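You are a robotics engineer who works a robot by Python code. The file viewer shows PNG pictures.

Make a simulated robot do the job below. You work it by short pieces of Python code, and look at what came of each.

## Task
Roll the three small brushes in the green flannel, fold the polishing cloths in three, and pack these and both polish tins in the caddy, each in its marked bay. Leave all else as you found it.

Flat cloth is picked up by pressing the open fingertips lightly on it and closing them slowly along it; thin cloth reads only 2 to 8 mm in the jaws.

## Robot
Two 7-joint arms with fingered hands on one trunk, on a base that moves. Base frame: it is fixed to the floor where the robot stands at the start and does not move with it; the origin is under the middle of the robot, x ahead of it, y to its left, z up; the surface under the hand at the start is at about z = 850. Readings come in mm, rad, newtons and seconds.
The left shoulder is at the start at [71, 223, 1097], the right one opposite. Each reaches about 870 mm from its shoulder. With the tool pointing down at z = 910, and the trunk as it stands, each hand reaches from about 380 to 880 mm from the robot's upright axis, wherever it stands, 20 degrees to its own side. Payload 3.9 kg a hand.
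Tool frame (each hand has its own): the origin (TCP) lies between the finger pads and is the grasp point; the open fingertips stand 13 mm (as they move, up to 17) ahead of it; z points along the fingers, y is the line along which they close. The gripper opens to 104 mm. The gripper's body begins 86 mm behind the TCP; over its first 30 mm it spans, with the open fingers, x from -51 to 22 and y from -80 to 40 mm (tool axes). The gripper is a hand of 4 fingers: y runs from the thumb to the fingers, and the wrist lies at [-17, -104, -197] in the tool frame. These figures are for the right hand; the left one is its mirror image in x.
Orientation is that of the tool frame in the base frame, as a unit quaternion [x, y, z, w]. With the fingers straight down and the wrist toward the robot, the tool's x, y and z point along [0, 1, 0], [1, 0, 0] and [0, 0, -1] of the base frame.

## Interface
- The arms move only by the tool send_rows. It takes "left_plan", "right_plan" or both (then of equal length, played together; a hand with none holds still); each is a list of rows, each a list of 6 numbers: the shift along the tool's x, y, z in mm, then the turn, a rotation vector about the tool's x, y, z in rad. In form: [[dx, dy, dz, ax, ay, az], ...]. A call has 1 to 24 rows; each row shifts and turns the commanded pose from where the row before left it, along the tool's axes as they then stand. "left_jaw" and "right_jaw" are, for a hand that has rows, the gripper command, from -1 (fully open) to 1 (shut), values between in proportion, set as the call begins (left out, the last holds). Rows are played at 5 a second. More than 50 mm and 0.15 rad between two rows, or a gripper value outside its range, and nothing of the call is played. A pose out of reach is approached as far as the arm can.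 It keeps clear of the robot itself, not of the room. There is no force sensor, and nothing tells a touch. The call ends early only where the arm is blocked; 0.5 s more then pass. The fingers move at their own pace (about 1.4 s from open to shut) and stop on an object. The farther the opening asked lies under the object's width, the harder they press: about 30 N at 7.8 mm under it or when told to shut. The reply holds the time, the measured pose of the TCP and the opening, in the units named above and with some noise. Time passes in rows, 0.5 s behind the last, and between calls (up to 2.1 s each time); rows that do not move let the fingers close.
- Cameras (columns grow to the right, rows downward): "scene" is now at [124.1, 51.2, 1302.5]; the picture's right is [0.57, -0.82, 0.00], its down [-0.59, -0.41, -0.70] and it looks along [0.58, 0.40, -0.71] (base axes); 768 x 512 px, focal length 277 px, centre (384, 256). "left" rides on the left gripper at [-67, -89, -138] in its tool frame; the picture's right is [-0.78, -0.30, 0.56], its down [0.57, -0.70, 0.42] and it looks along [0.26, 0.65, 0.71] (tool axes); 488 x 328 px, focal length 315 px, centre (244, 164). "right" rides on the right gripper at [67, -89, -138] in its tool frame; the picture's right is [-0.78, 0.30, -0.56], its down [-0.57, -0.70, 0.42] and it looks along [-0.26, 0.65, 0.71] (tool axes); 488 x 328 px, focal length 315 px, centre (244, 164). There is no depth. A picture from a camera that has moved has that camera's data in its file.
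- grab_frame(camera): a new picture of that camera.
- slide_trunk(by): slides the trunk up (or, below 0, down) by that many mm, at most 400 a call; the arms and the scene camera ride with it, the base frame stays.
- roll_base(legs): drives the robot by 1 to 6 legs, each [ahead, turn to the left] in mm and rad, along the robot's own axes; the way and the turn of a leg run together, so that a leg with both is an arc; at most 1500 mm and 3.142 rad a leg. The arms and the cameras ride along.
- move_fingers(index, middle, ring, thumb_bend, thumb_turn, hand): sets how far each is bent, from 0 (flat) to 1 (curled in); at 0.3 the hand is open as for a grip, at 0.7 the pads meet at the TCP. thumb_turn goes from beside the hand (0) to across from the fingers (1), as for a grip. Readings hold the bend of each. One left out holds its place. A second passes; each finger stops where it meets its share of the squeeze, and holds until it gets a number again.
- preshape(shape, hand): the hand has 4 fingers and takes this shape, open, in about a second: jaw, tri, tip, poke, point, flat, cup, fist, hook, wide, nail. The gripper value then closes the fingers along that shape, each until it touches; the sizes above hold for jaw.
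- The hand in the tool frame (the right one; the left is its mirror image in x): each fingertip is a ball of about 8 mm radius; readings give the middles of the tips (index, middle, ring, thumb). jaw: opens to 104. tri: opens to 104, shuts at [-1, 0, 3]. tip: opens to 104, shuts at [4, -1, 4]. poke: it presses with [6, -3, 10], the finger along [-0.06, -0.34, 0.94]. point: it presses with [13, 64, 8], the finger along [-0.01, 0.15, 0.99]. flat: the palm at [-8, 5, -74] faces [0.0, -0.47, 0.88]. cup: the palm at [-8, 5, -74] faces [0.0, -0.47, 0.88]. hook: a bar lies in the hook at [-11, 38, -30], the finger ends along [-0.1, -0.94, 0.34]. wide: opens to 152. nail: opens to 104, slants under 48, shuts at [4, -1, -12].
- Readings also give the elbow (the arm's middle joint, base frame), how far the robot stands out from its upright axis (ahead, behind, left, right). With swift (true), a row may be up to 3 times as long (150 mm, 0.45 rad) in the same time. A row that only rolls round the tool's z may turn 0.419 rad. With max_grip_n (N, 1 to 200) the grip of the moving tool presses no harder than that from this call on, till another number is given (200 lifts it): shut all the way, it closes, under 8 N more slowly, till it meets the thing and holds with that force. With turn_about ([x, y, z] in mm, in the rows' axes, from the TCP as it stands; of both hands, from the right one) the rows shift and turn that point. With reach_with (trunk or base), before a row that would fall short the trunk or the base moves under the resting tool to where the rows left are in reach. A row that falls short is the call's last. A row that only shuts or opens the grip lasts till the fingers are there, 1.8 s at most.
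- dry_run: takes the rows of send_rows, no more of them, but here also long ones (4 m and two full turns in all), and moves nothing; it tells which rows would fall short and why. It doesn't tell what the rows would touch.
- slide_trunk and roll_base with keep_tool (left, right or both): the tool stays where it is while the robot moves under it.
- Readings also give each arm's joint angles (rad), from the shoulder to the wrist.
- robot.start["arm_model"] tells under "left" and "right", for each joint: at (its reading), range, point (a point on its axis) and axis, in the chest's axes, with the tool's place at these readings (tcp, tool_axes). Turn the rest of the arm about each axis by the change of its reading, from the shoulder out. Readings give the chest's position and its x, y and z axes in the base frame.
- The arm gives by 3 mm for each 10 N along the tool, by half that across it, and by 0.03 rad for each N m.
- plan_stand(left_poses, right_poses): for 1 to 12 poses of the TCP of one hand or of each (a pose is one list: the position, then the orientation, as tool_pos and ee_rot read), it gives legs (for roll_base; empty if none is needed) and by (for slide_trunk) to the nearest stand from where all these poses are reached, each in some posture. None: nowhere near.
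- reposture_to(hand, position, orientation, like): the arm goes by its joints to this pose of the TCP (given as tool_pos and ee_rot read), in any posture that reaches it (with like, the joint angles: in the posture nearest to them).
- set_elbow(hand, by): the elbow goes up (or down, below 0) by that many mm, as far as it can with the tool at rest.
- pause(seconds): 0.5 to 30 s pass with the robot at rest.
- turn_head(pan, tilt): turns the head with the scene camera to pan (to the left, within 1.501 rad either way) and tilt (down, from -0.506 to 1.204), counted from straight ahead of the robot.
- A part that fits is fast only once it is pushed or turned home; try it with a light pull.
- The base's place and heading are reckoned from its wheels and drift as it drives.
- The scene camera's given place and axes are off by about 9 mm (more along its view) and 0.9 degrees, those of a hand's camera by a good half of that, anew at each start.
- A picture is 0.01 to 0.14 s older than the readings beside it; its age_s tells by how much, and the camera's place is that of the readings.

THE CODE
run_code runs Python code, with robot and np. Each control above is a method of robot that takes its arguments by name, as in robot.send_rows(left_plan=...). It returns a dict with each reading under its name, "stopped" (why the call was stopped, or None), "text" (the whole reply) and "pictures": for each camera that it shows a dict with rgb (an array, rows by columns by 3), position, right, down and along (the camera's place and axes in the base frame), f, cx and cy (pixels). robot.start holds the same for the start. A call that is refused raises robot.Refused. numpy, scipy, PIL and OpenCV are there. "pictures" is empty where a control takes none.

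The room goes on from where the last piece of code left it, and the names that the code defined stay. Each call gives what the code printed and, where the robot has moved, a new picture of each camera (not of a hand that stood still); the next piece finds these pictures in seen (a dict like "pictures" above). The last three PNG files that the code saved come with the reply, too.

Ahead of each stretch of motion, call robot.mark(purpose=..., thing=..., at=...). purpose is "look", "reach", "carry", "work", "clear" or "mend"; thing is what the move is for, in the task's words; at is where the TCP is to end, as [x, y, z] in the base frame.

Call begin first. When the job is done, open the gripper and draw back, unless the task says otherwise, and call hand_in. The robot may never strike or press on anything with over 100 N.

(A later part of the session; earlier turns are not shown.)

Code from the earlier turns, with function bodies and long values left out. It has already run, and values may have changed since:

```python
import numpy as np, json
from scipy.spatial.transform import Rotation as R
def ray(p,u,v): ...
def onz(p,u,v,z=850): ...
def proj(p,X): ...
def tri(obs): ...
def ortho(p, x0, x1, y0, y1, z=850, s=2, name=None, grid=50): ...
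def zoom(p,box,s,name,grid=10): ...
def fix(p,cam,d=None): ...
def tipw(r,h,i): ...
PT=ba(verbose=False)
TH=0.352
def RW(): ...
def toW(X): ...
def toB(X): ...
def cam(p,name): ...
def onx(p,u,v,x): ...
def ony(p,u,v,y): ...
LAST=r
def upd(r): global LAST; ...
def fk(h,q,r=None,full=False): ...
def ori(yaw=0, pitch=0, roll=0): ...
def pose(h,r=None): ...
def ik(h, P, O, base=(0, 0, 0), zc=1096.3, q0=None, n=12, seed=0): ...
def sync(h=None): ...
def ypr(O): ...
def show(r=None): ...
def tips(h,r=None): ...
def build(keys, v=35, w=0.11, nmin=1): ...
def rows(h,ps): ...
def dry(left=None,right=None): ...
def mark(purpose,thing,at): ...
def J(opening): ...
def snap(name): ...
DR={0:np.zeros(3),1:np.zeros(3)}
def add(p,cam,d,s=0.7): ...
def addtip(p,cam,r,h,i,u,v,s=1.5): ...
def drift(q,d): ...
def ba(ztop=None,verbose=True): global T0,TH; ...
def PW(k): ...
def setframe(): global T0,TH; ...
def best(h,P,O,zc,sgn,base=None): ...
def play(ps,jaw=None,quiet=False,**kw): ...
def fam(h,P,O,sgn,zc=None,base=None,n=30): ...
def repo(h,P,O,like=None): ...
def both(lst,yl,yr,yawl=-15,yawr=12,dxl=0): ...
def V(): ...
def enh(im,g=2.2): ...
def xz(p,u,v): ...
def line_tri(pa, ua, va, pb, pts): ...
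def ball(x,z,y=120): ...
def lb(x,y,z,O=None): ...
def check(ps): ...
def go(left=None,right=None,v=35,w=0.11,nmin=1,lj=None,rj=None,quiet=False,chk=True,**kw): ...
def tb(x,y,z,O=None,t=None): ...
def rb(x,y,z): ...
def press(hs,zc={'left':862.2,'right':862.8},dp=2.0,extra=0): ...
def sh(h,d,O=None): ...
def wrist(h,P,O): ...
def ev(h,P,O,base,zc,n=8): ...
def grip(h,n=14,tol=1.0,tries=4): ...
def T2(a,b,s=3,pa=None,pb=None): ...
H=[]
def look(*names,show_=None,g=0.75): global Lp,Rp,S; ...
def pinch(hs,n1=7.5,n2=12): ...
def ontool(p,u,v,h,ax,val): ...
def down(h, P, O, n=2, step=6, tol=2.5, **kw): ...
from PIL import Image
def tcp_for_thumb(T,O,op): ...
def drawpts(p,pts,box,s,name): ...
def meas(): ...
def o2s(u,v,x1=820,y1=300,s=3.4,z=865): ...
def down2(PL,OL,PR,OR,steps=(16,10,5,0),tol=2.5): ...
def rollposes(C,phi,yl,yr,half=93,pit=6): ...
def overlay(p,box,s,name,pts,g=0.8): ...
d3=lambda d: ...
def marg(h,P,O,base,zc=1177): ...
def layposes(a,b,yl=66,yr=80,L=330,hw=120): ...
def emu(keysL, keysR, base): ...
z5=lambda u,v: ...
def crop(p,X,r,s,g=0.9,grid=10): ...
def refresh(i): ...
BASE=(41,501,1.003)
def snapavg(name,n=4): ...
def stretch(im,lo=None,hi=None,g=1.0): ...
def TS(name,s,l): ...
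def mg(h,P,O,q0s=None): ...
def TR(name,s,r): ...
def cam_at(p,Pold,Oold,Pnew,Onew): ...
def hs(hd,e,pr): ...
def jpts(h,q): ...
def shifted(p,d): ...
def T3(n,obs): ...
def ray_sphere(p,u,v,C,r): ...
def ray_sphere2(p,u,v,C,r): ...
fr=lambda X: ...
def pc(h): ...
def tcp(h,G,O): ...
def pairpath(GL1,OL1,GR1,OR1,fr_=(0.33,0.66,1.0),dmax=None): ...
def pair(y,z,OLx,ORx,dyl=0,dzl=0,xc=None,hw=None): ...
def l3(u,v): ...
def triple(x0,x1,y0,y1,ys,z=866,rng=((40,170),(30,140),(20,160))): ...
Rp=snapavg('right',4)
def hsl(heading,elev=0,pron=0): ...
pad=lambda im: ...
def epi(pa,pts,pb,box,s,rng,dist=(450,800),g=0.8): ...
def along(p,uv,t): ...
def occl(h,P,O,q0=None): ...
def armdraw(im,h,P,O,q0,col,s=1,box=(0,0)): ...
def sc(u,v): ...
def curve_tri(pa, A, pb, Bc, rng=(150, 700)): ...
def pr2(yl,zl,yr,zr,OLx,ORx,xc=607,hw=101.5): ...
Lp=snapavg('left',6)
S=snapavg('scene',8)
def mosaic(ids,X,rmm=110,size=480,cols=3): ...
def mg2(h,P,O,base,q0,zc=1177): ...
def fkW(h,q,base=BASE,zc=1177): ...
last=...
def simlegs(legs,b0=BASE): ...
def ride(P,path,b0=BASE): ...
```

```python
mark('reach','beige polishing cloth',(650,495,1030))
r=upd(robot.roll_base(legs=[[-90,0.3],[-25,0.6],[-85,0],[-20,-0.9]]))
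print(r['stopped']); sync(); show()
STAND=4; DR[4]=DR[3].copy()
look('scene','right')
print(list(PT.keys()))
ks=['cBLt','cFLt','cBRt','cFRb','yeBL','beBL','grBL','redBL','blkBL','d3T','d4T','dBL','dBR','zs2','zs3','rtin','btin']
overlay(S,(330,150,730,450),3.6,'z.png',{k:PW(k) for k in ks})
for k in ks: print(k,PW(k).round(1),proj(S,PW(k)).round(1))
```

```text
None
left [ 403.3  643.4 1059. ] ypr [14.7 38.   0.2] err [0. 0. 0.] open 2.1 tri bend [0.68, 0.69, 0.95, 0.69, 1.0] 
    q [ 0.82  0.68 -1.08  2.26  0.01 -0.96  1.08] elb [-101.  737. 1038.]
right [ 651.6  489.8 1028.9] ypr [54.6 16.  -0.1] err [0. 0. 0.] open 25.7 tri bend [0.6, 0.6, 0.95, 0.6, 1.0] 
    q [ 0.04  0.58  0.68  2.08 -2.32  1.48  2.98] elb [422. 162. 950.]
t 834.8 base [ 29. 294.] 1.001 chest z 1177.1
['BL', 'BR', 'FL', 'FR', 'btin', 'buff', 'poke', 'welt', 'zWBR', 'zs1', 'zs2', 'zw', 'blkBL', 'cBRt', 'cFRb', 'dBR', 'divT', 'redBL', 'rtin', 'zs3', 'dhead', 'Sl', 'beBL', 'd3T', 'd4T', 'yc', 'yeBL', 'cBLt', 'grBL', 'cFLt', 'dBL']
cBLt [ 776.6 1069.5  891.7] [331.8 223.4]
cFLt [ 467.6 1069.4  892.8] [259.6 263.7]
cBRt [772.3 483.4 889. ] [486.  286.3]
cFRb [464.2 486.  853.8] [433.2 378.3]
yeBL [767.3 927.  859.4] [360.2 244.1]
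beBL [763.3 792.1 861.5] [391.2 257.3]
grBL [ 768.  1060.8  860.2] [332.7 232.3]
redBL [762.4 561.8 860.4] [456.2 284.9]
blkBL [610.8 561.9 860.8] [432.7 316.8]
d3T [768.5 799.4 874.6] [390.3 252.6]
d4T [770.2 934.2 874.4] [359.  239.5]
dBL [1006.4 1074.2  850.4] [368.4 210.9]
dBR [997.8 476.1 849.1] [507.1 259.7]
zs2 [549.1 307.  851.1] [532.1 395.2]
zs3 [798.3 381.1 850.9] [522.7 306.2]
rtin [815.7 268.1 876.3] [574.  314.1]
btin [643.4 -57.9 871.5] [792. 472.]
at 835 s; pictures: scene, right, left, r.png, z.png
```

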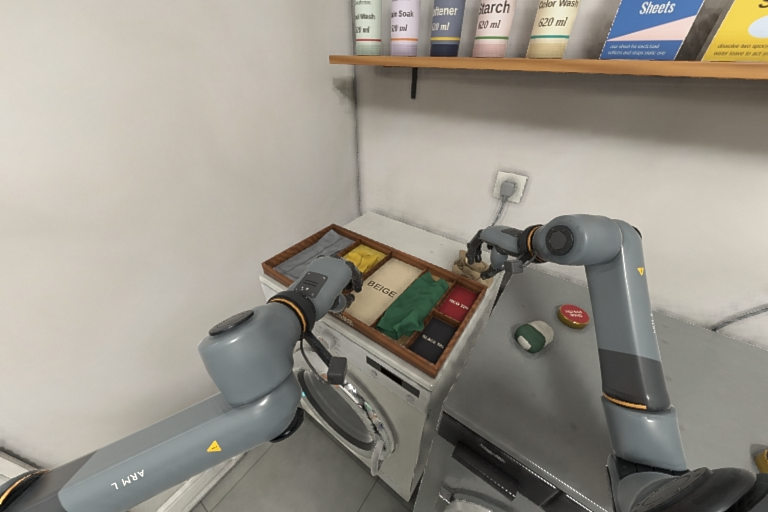

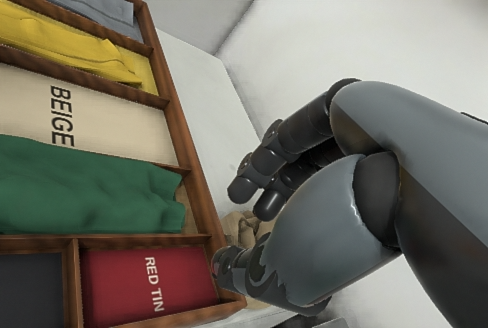

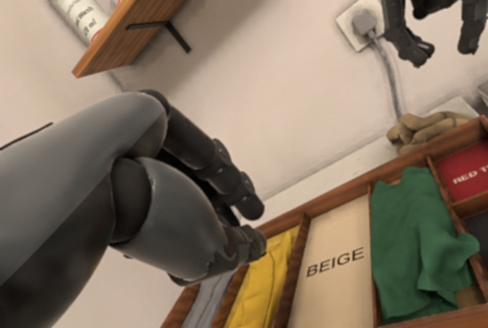

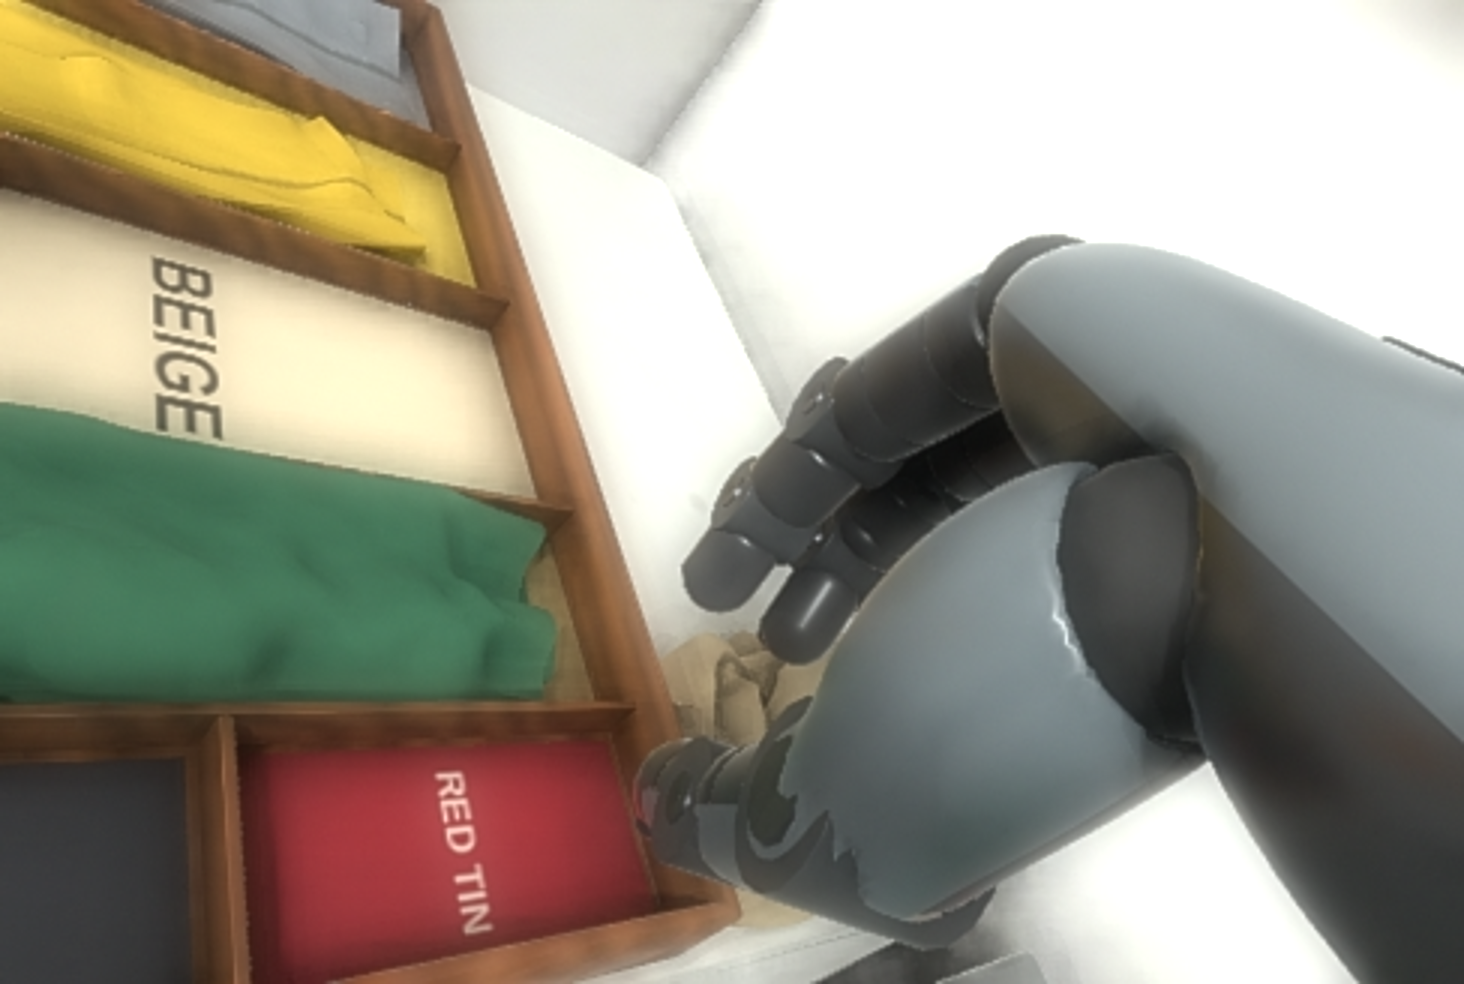

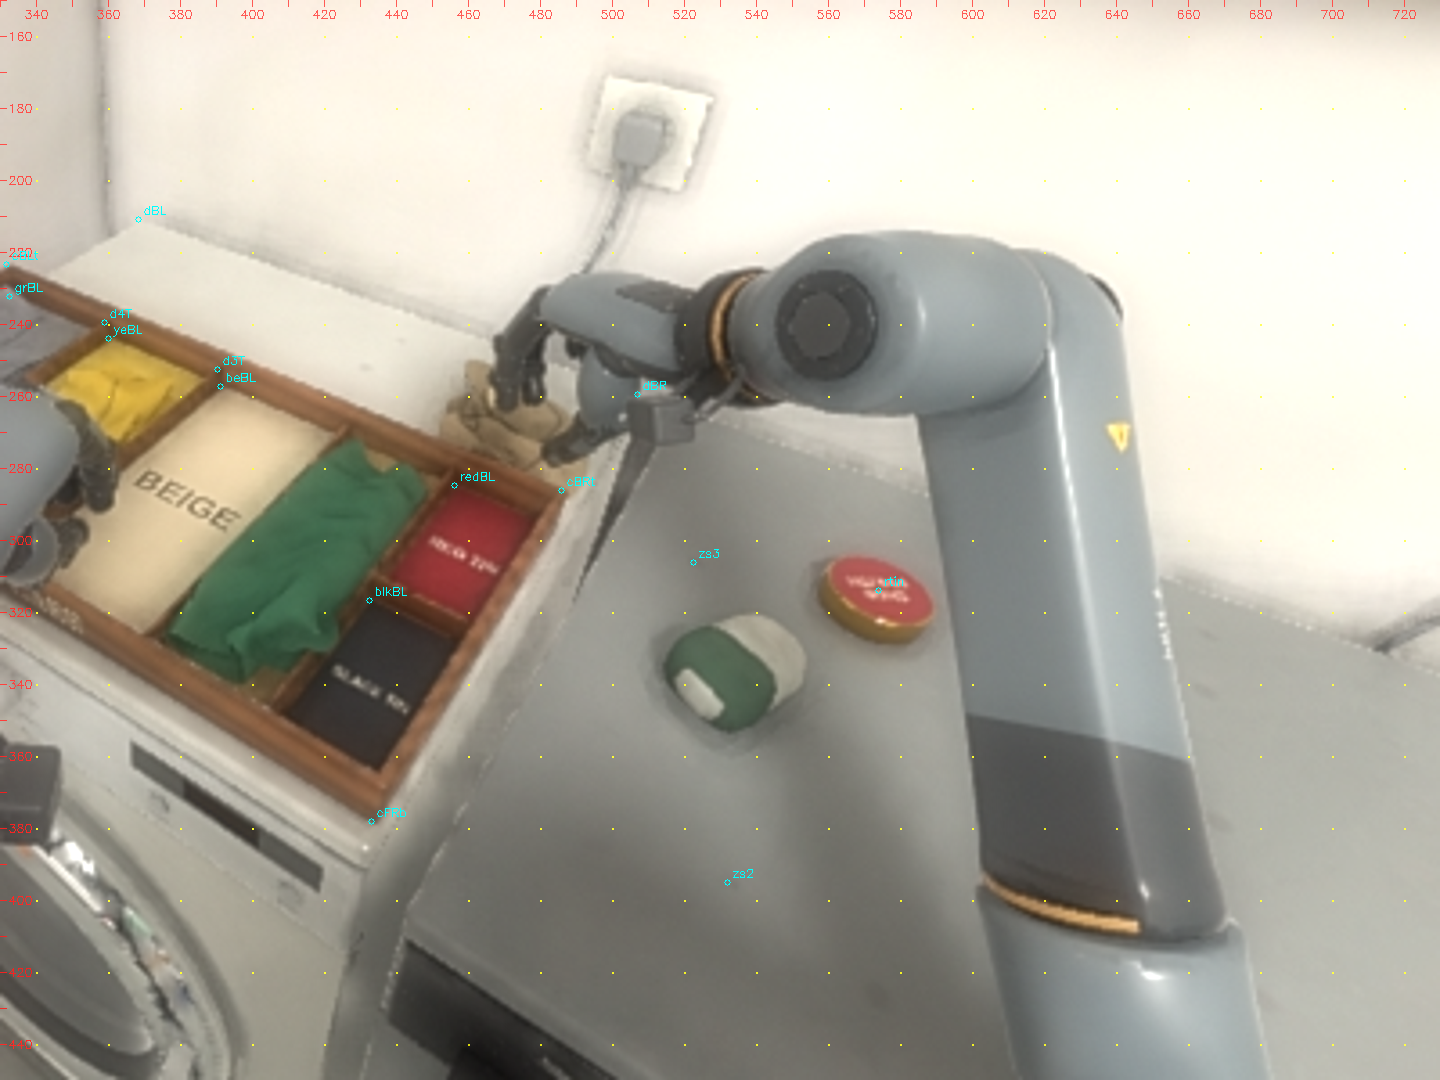

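```python
look('left')
S4=snapavg('scene',6); R4=snapavg('right',4); L4=snapavg('left',4)
overlay(R4,(0,0,488,328),3,'r.png',{k:PW(k) for k in ks})
overlay(L4,(0,0,488,328),3,'l.png',{k:PW(k) for k in ks})
overlay(S4,(250,200,510,390),5.6,'z.png',{k:PW(k) for k in ks})
```

```text
at 835 s; pictures: r.png, l.png, z.png
```

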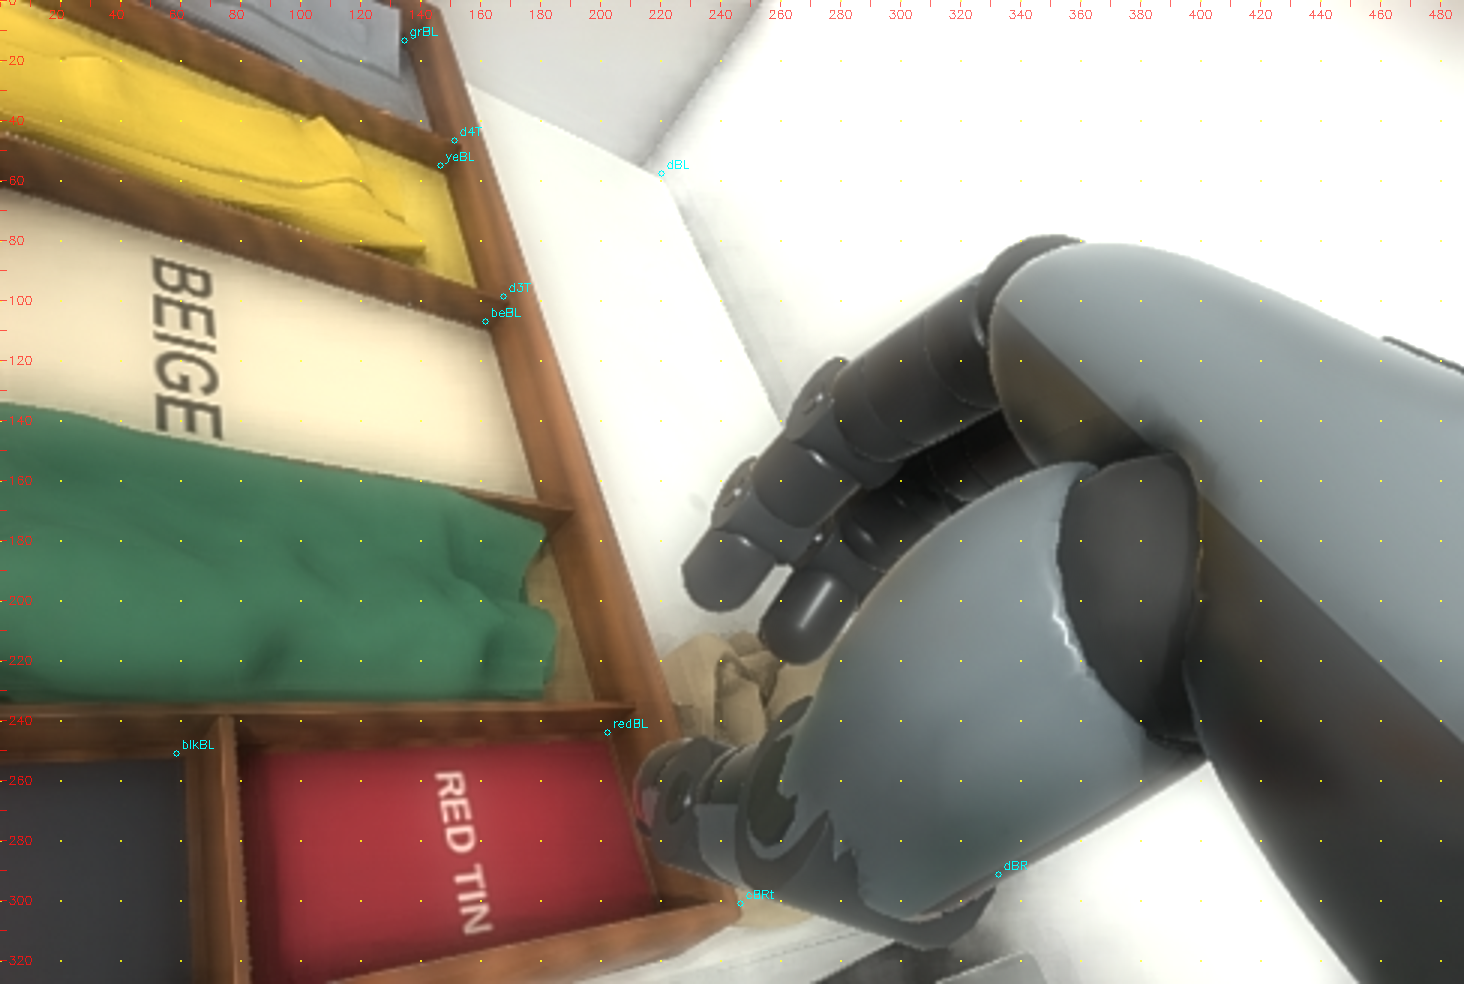

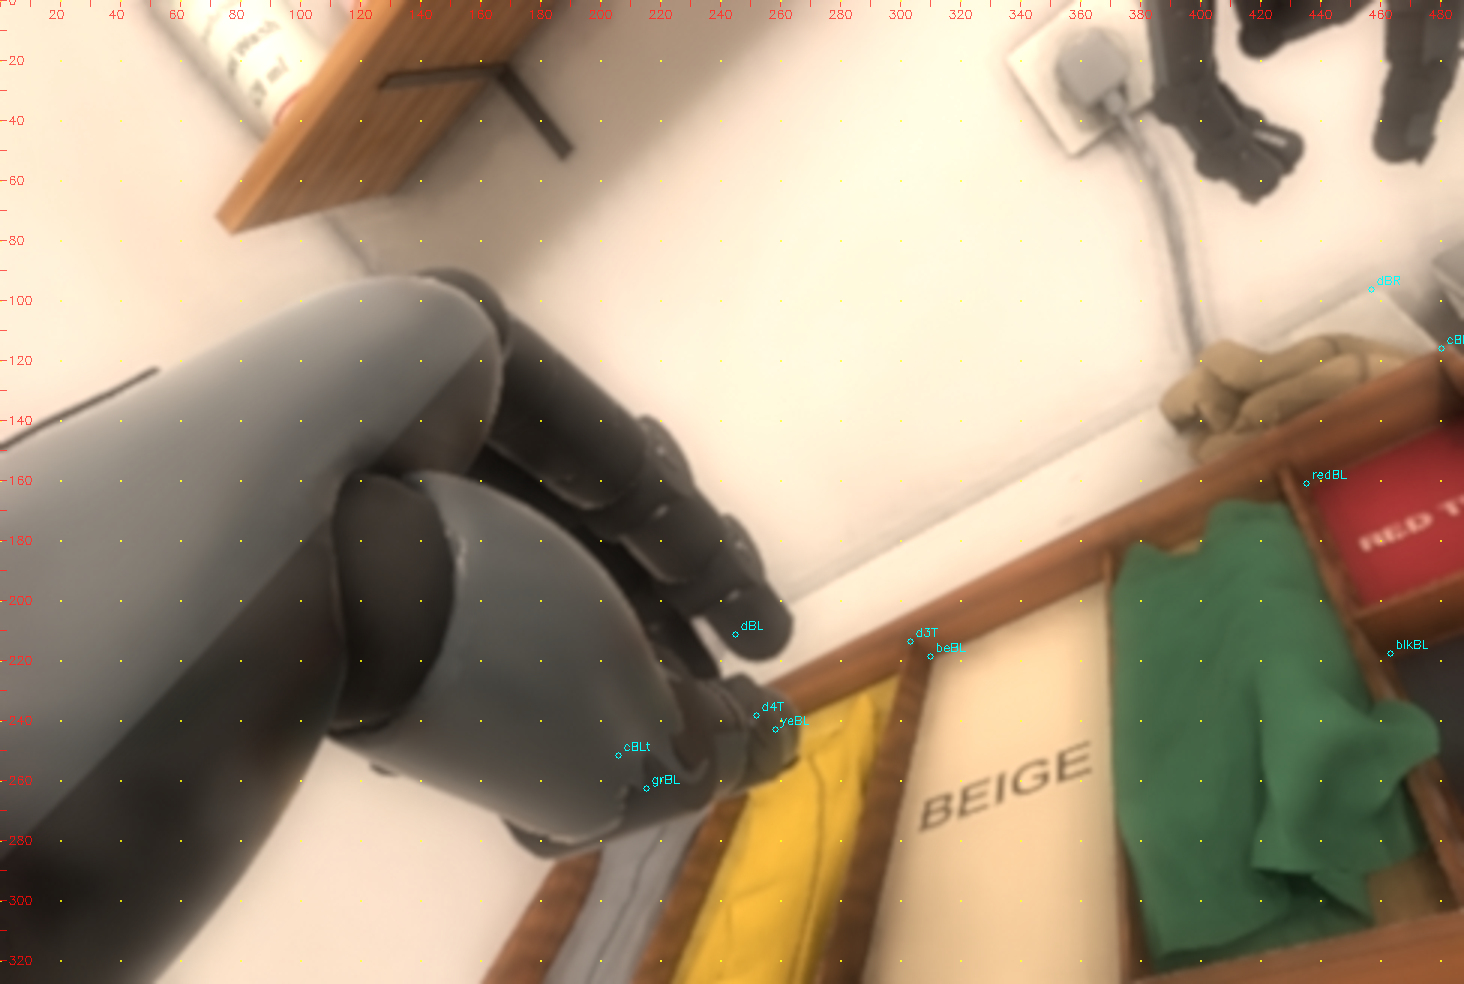

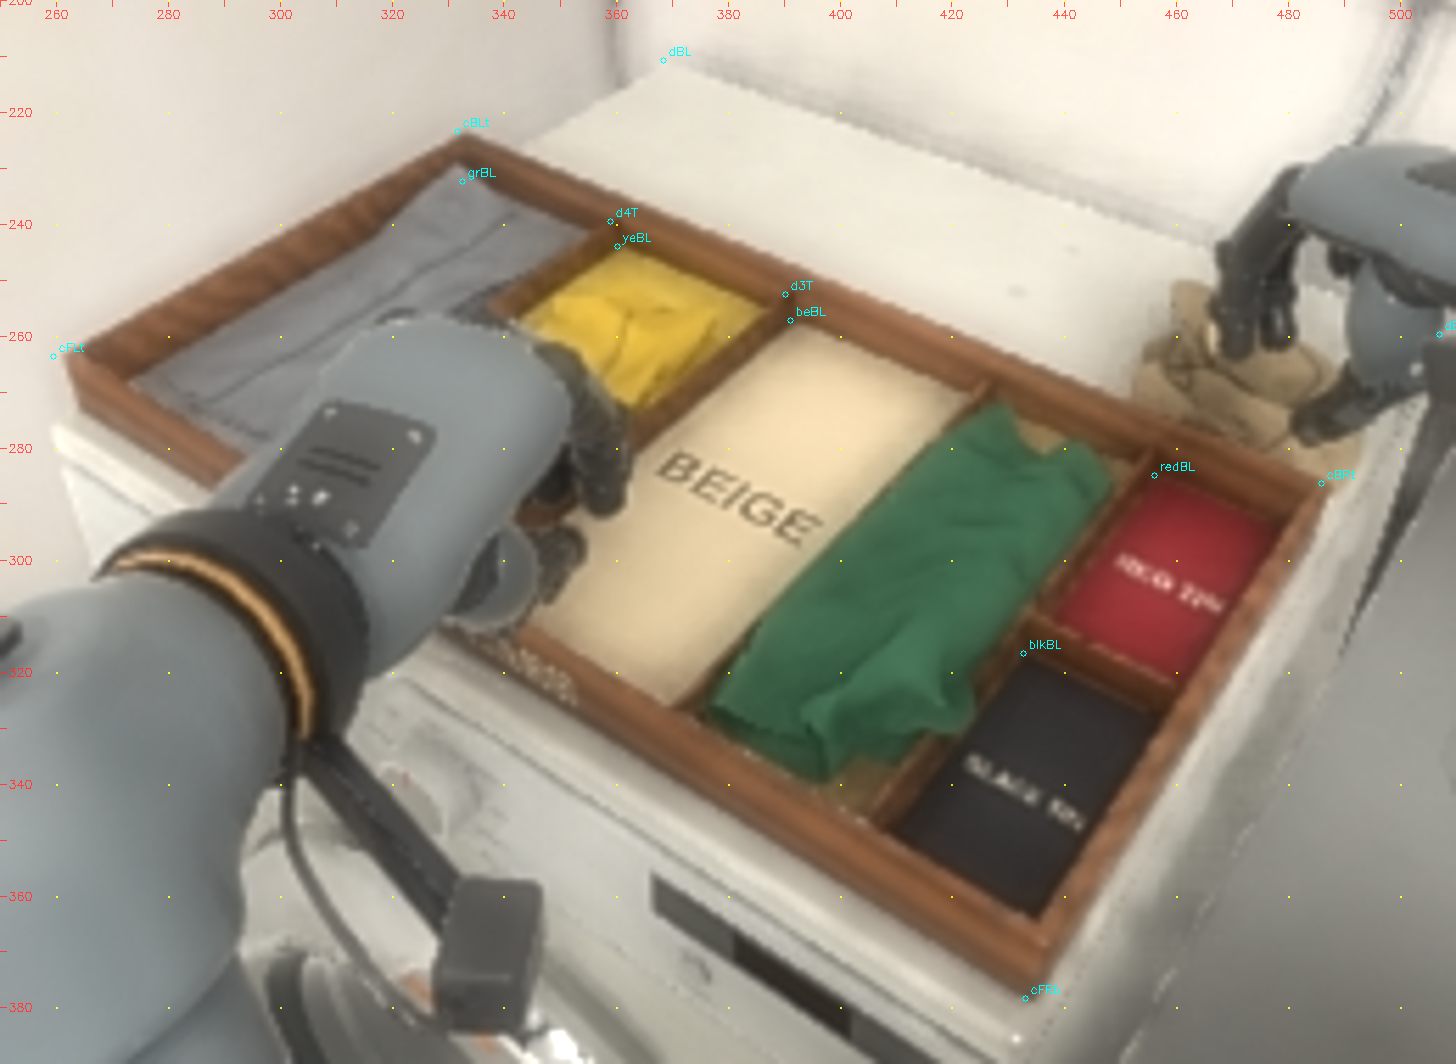

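```python
add(R4['raw'],'right',d3({'yeBL':(445,173),'d4T':(459,146),'beBL':(490,329),'d3T':(508,302),'redBL':(610,737),'blkBL':(184,756),'cBRt':(740,905),'dBL':(667,179)}))
add(L4['raw'],'left',d3({'beBL':(933,657),'d3T':(912,642),'dBR':(1378,287),'redBL':(1309,484),'blkBL':(1393,653)}),s=1.0)
f5=lambda d:{k:(250+u/5.6,200+v/5.6) for k,(u,v) in d.items()}
add(S4['raw'],'scene',f5({'cBLt':(467,131),'cFLt':(60,357),'yeBL':(621,248),'beBL':(795,324),'redBL':(1158,479),'cBRt':(1325,486),'blkBL':(1027,655),'cFRb':(1031,1000)}))
ba(ztop=850.4,verbose=False); setframe(); print(DR[3],DR[4]); show()
b=LAST['robot x, y, heading']; p0=toW([b[0],b[1],0]); BASE=(round(p0[0]),round(p0[1]),round(b[2]-TH,3)); print(BASE)
look('scene','left','right')
for k in ks: print(k,PW(k).round(1),proj(Rp,PW(k)).round(1)*3)
```

```text
res right 1 [768.01304001 217.67060305 929.4       ] [-2.6 -0.9]
res left 2 beBL [1.5 0.8]
res left 2 yeBL [ 1.4 -0.2]
scene [-3.9 -0.1 -1.9] [-0.12  0.75 -0.53]
left [-2.2 -1.6 -7.8] [-0.09 -0.06 -0.52]
right [ 0.3 -2.9  2.2] [-0.55  0.13  0.17]
ztop 850.8773828746934 drift [11.7298 -0.6269 -0.0169]
[ 8.62439896  0.19495451 -0.02206721] [11.72975363 -0.6269432  -0.0169345 ]
left [ 402.1  643.6 1059. ] ypr [15.  38.   0.2] err [ 0. -0.  0.] open 2.1 tri bend [0.68, 0.69, 0.95, 0.69, 1.0] 
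    q [ 0.82  0.68 -1.08  2.26  0.01 -0.96  1.08] elb [-103.  734. 1038.]
right [ 651.2  491.3 1028.9] ypr [54.9 16.  -0.1] err [0. 0. 0.] open 25.7 tri bend [0.6, 0.6, 0.95, 0.6, 1.0] 
    q [ 0.04  0.58  0.68  2.08 -2.32  1.48  2.98] elb [424. 162. 950.]
t 834.8 base [ 30. 292.] 1.006 chest z 1177.1
(30, 292, np.float64(1.006))
cBLt [ 775.9 1069.9  891.7] [440.7   4.8]
cFLt [ 467.2 1069.8  892.2] [-215.7 -351.9]
cBRt [771.5 484.5 889.1] [741.6 906.9]
cFRb [464.2 486.  853.7] [-1011.3  1360.8]
yeBL [767.  927.7 858.9] [445.5 170.7]
beBL [763.8 793.  860. ] [489.3 326.7]
grBL [ 767.1 1061.5  860.3] [409.2  45.6]
redBL [762.1 562.2 860.1] [609.9 737.4]
blkBL [611.7 562.8 859.9] [183.6 756.3]
d3T [768.7 800.3 873.7] [507.6 301.2]
d4T [769.8 934.9 874. ] [459.3 145.2]
dBL [1007.9 1076.   849.5] [666.3 178.8]
dBR [997.  476.6 849.3] [1001.1  880.5]
zs2 [549.1 307.1 851.1] [-408.3 3150. ]
zs3 [798.3 381.8 850.9] [ 835.5 1256.4]
rtin [816.3 268.7 875.9] [1112.4 1725.3]
btin [643.4 -57.5 871.8] [ -1654.5 -14865. ]
at 835 s; pictures: l.png, r.png
```

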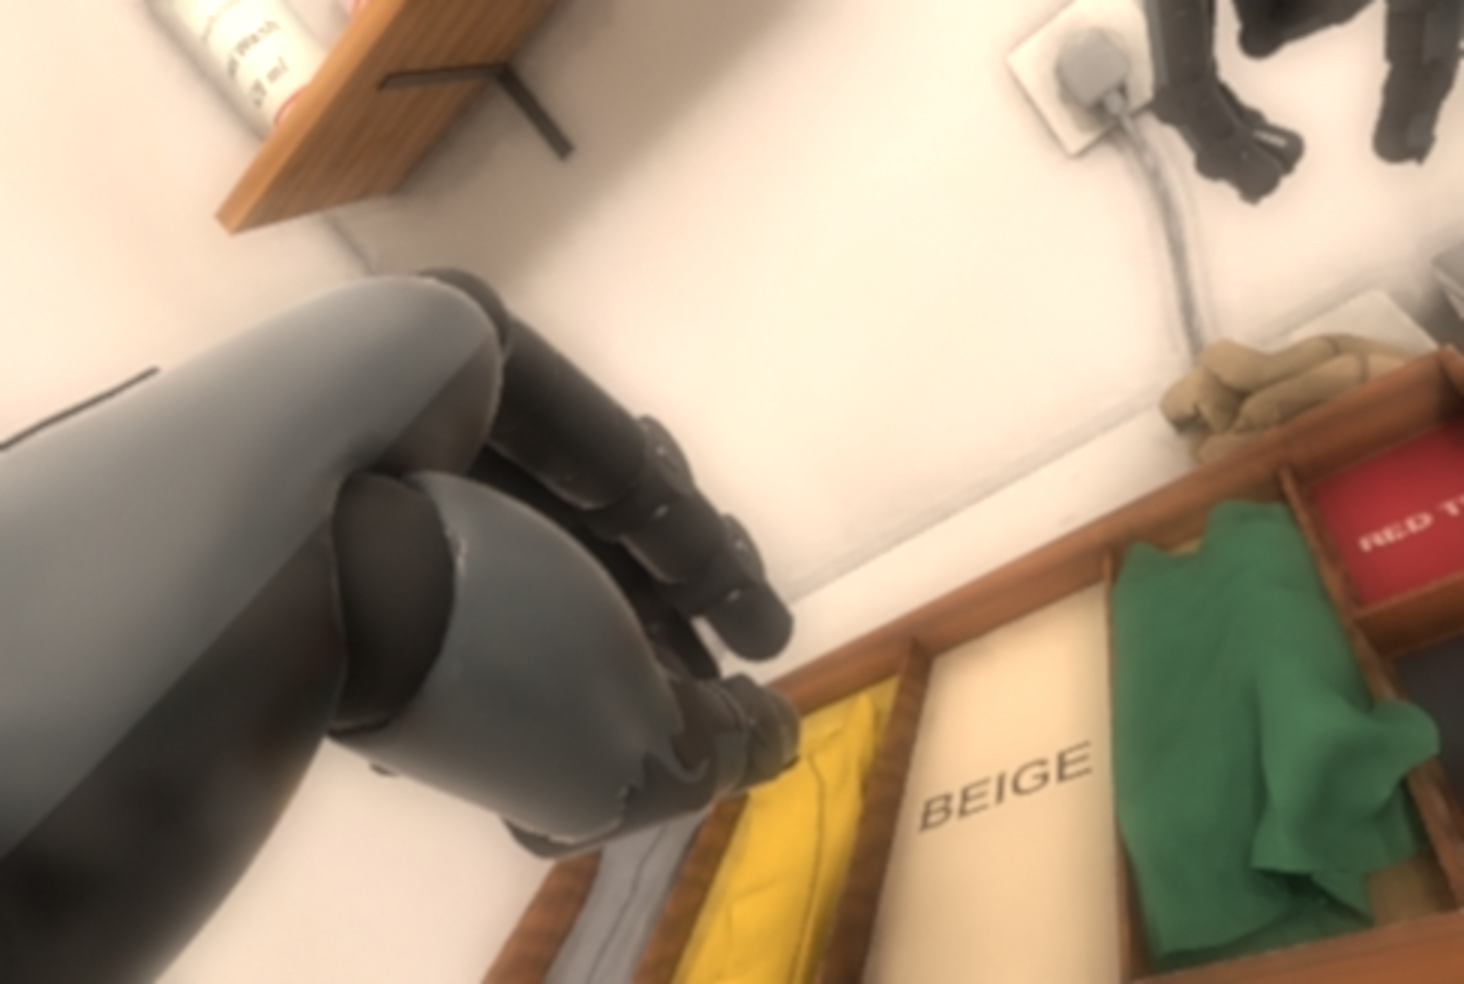

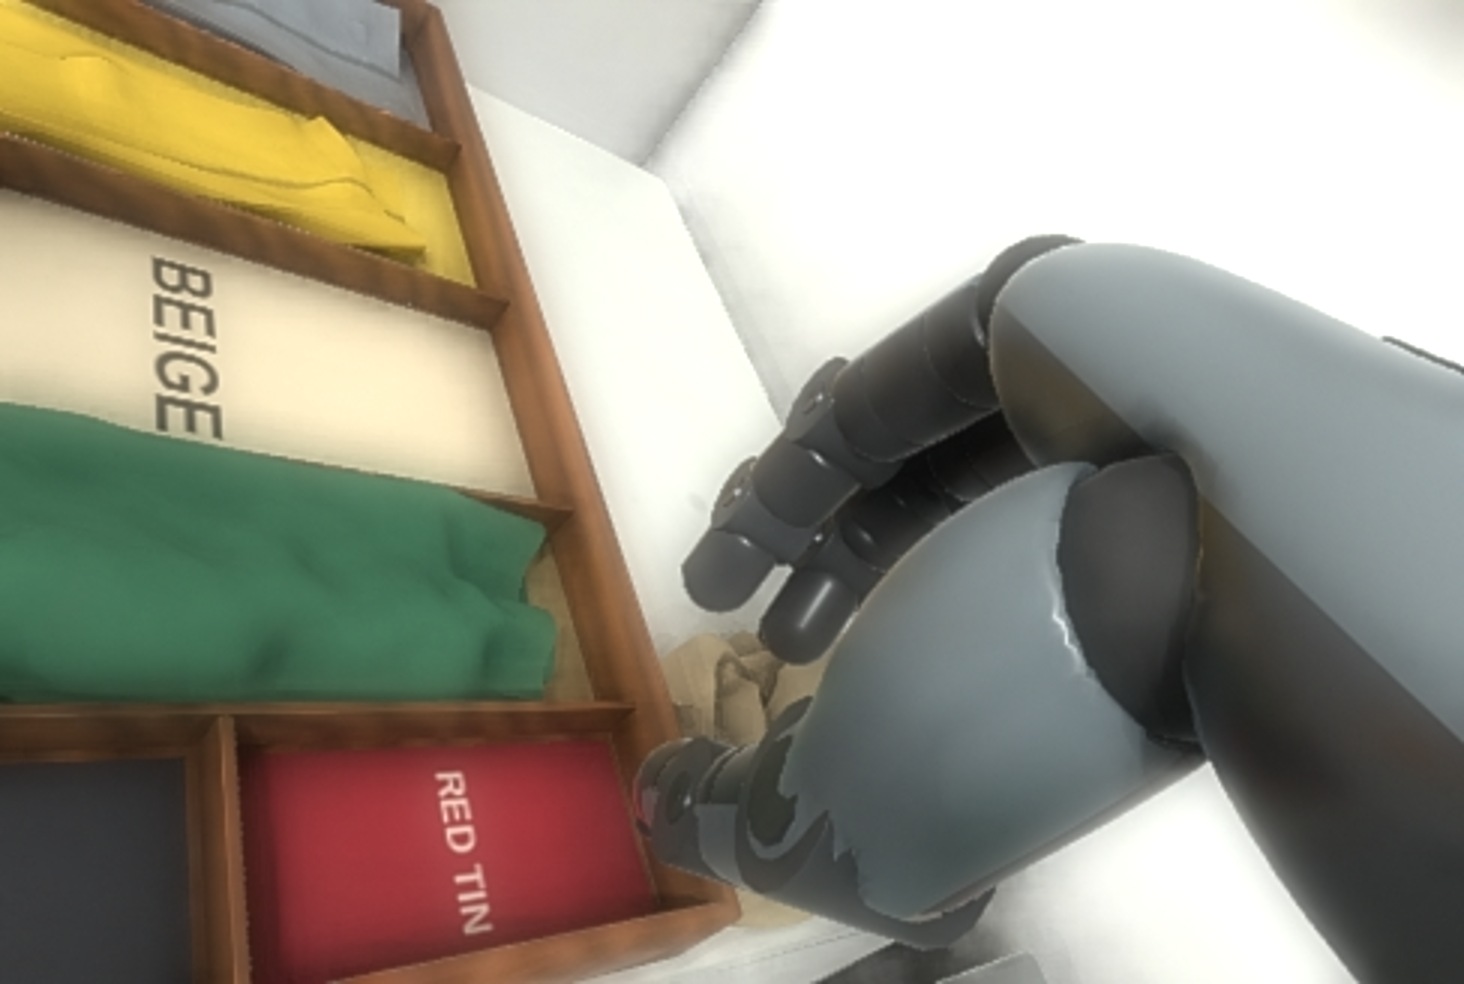

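```python
def vcam(h,P,O,ref=None):
    ref=ref or (Rp if h=='right' else Lp); P0,O0=pose(h); M=O*O0.inv()
    q=dict(ref); q['position']=np.array(P,float)+M.apply(ref['position']-P0)
    for k in ('right','down','along'): q[k]=M.apply(ref[k])
    return q
HP={'corner':(843,574,921),'fold':(824,570,905),'p2':(883,566,904),'stripe':(871,552,904),'far':(900,613,888),'near':(864,517,880)}
q0=np.array(LAST['right_joint angles'])
for P,O in (((880,510,990),ori(50,5)),((890,520,1000),ori(45,0)),((870,500,990),ori(55,10)),((880,500,1000),ori(35,5))):
    c=vcam('right',P,O); print(P,c['position'].round(),{k:proj(c,np.array(v,float)).round().tolist() for k,v in HP.items()})
    for qq in ([0.9,1.4,-1.5,1.2,-0.1,0.2,1.8],[0.5,1.2,-0.5,1.4,1.2,-0.5,0.1],q0):
        print('   ',mg2('right',P,O,BASE,qq))
```

```text
(880, 510, 990) [ 765.  480. 1118.] {'corner': [119.0, 182.0], 'fold': [83.0, 199.0], 'p2': [165.0, 199.0], 'stripe': [154.0, 217.0], 'far': [163.0, 158.0], 'near': [143.0, 274.0]}
    [(np.float64(0.32), [1.6, 1.5, -2.2, 1.0, -0.4, 0.5, 2.5], [542.0, 213.0, 1263.0])]
    [(np.float64(1.1), [0.6, 1.4, -0.5, 1.3, 1.4, -0.9, 0.1], [544.0, 181.0, 1154.0])]
    [(np.float64(0.39), [0.6, 0.9, 0.5, 0.9, -2.4, 1.3, 2.6], [526.0, 259.0, 1061.0])]
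(890, 520, 1000) [ 781.  508. 1136.] {'corner': [101.0, 201.0], 'fold': [67.0, 219.0], 'p2': [152.0, 209.0], 'stripe': [142.0, 229.0], 'far': [150.0, 161.0], 'near': [134.0, 284.0]}
    [(np.float64(0.17), [1.7, 1.4, -2.4, 0.8, -0.4, 0.6, 2.6], [544.0, 251.0, 1267.0])]
    [(np.float64(0.95), [0.8, 1.3, -0.5, 1.1, 1.3, -1.1, 0.2], [551.0, 221.0, 1155.0])]
    [(np.float64(0.3), [0.8, 0.9, 0.5, 0.8, -2.6, 1.3, 2.7], [537.0, 281.0, 1094.0])]
(870, 500, 990) [ 752.  451. 1109.] {'corner': [133.0, 175.0], 'fold': [99.0, 189.0], 'p2': [173.0, 198.0], 'stripe': [163.0, 213.0], 'far': [172.0, 163.0], 'near': [148.0, 268.0]}
    [(np.float64(0.59), [1.4, 1.7, -2.0, 1.1, -0.4, 0.5, 2.3], [538.0, 177.0, 1251.0])]
    [(np.float64(1.07), [0.4, 1.5, -0.4, 1.4, 1.5, -0.8, 0.0], [536.0, 150.0, 1165.0])]
    [(np.float64(0.5), [0.5, 0.8, 0.6, 1.0, -2.3, 1.3, 2.5], [516.0, 242.0, 1040.0])]
(880, 500, 1000) [ 761.  500. 1128.] {'corner': [87.0, 192.0], 'fold': [54.0, 216.0], 'p2': [137.0, 196.0], 'stripe': [131.0, 217.0], 'far': [125.0, 152.0], 'near': [132.0, 271.0]}
    []
    [(np.float64(1.06), [0.5, 1.4, -0.4, 1.4, 1.1, -1.0, 0.5], [541.0, 169.0, 1156.0])]
    [(np.float64(0.07), [0.6, 0.8, 0.6, 1.1, -2.6, 1.3, 2.9], [519.0, 254.0, 1048.0])]
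at 835 s; pictures: none, as the robot has not moved
```

```python
P,O=np.array([880,510,995.]),ori(50,5)
for qq in ([0.9,1.4,-1.5,1.2,-0.1,0.2,1.8],[0.5,1.2,-0.5,1.4,1.2,-0.5,0.1]):
    q,e,m=ik('right',P,O,base=BASE,zc=1177,n=1,q0=qq)[0]; print(q.round(2),e.round(),m)
    for f in np.linspace(0,1,7):
        p,pp=fkW('right',q0*(1-f)+q*f,BASE); print('  ',p.round(),pp[3].round(),pp[5].round())
seq=[((850,565,912),ori(50,10)),((760,620,1150),ori(65,30)),((600,690,1305),ori(80,42)),((718,690,1203),ori(80,30,8)),((720,643,1146),ori(80,4,6)),((725,793,1041),ori(80,4,6)),((720,676,915),ori(80,4,6)),((720,731,887),ori(80,0,0))]
for qq in ([0.9,1.4,-1.5,1.2,-0.1,0.2,1.8],[0.5,1.2,-0.5,1.4,1.2,-0.5,0.1]):
    q=np.array(qq)
    for Pk,Ok in seq:
        r=ik('right',np.array(Pk,float),Ok,base=BASE,zc=1177,n=1,q0=q)
        if r: q=r[0][0]; print(Pk,q.round(1),r[0][1].round(),round(r[0][2],2))
        else: print(Pk,None)
    print()
```

```text
[ 1.62  1.54 -2.25  1.   -0.41  0.54  2.47] [ 542.  212. 1265.] 0.3201409132167008
   [ 647.  497. 1029.] [422. 167. 947.] [ 572.  360. 1189.]
   [ 522.  646. 1038.] [479. 221. 989.] [ 541.  489. 1195.]
   [ 431.  702. 1007.] [ 518.  261. 1045.] [ 509.  578. 1175.]
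   [429. 713. 957.] [ 541.  281. 1109.] [ 522.  622. 1138.]
   [527. 699. 923.] [ 552.  278. 1172.] [ 599.  613. 1115.]
   [696. 643. 934.] [ 551.  253. 1227.] [ 714.  542. 1132.]
   [880. 510. 995.] [ 542.  212. 1265.] [ 815.  406. 1182.]
[ 0.59  1.4  -0.46  1.28  1.38 -0.91  0.1 ] [ 544.  181. 1156.] 1.0939882839774961
   [ 647.  497. 1029.] [422. 167. 947.] [ 572.  360. 1189.]
   [ 580.  597. 1131.] [458. 177. 975.] [ 582.  389. 1213.]
   [ 576.  634. 1242.] [ 488.  185. 1007.] [ 613.  414. 1229.]
   [ 672.  651. 1295.] [ 512.  190. 1042.] [ 660.  438. 1232.]
   [ 810.  652. 1240.] [ 529.  192. 1080.] [ 715.  451. 1220.]
   [ 895.  602. 1108.] [ 540.  189. 1118.] [ 769.  442. 1200.]
   [880. 510. 995.] [ 544.  181. 1156.] [ 815.  406. 1182.]
(850, 565, 912) [ 1.4  1.5 -2.2  1.1 -0.2  0.2  2.3] [ 550.  231. 1234.] 0.41
(760, 620, 1150) [ 2.   1.8 -2.2  1.5 -0.5  0.2  2.4] [ 516.  149. 1293.] 0.33
(600, 690, 1305) [ 2.4  1.8 -2.2  1.7 -0.7  0.3  2.7] [ 505.  151. 1321.] 0.33
(718, 690, 1203) [ 1.9  1.6 -2.1  1.3 -0.1  0.5  2.1] [ 527.  208. 1307.] 0.44
(720, 643, 1146) [ 2.1  1.4 -2.4  1.1 -0.3  0.9  2.4] [ 520.  250. 1331.] 0.18
(725, 793, 1041) [ 1.6  0.7 -2.4  0.3  0.1  1.   2.3] [ 498.  421. 1204.] 0.2
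(720, 676, 915) [ 1.4  1.3 -2.   1.1 -0.2  0.6  2.1] [ 549.  288. 1224.] 0.52
(720, 731, 887) [ 1.5  1.  -2.1  0.8 -0.2  0.6  2.2] [ 533.  358. 1202.] 0.42

(850, 565, 912) [ 0.5  1.3 -0.5  1.4  1.1 -0.7  0.3] [ 538.  189. 1109.] 1.16
(760, 620, 1150) [ 0.4  1.6 -0.2  1.8  1.3 -0.6  0.4] [ 532.  138. 1194.] 0.73
(600, 690, 1305) [ 0.8  1.6 -0.4  2.   1.3 -0.6  0.5] [ 536.  163. 1236.] 0.52
(718, 690, 1203) [ 0.9  1.4 -0.5  1.5  1.8 -0.8 -0. ] [ 550.  210. 1203.] 0.98
(720, 643, 1146) [ 1.1  1.4 -0.6  1.4  1.7 -1.3 -0.1] [ 552.  243. 1214.] 0.75
(725, 793, 1041) [ 1.3  0.8 -0.8  0.7  1.5 -1.1 -0.3] [ 507.  409. 1189.] 0.62
(720, 676, 915) [ 0.8  1.2 -0.7  1.3  1.6 -0.9 -0.2] [ 547.  256. 1125.] 1.14
(720, 731, 887) [ 1.   0.9 -0.9  1.1  1.4 -0.9 -0.2] [ 533.  327. 1115.] 1.06
at 835 s; pictures: none, as the robot has not moved
```

```python
mark('reach','beige polishing cloth',P)
try:
    repo('right',P,O,like=[0.59,1.4,-0.46,1.28,1.38,-0.91,0.1])
except robot.Refused as e: print('refused',e)
look('scene','left','right')
```

```text
left [ 402.   644.  1058.5] ypr [15.1 38.1  0.2] err [-0.   0.4 -0.5] open 2.1 tri bend [0.68, 0.69, 0.95, 0.69, 1.0] 
    q [ 0.82  0.68 -1.08  2.26  0.01 -0.95  1.08] elb [-104.  732. 1038.]
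right [880.2 510.2 995.4] ypr [50.  5.  0.] err [0.2 0.2 0.4] open 25.8 tri bend [0.6, 0.6, 0.95, 0.6, 1.0] 
    q [ 0.57  1.39 -0.42  1.29  1.35 -0.93  0.11] elb [ 549.  177. 1153.]
t 839.8 base [ 30. 292.] 1.006 chest z 1177.5
at 840 s; pictures: scene, right, l.png, r.png
```

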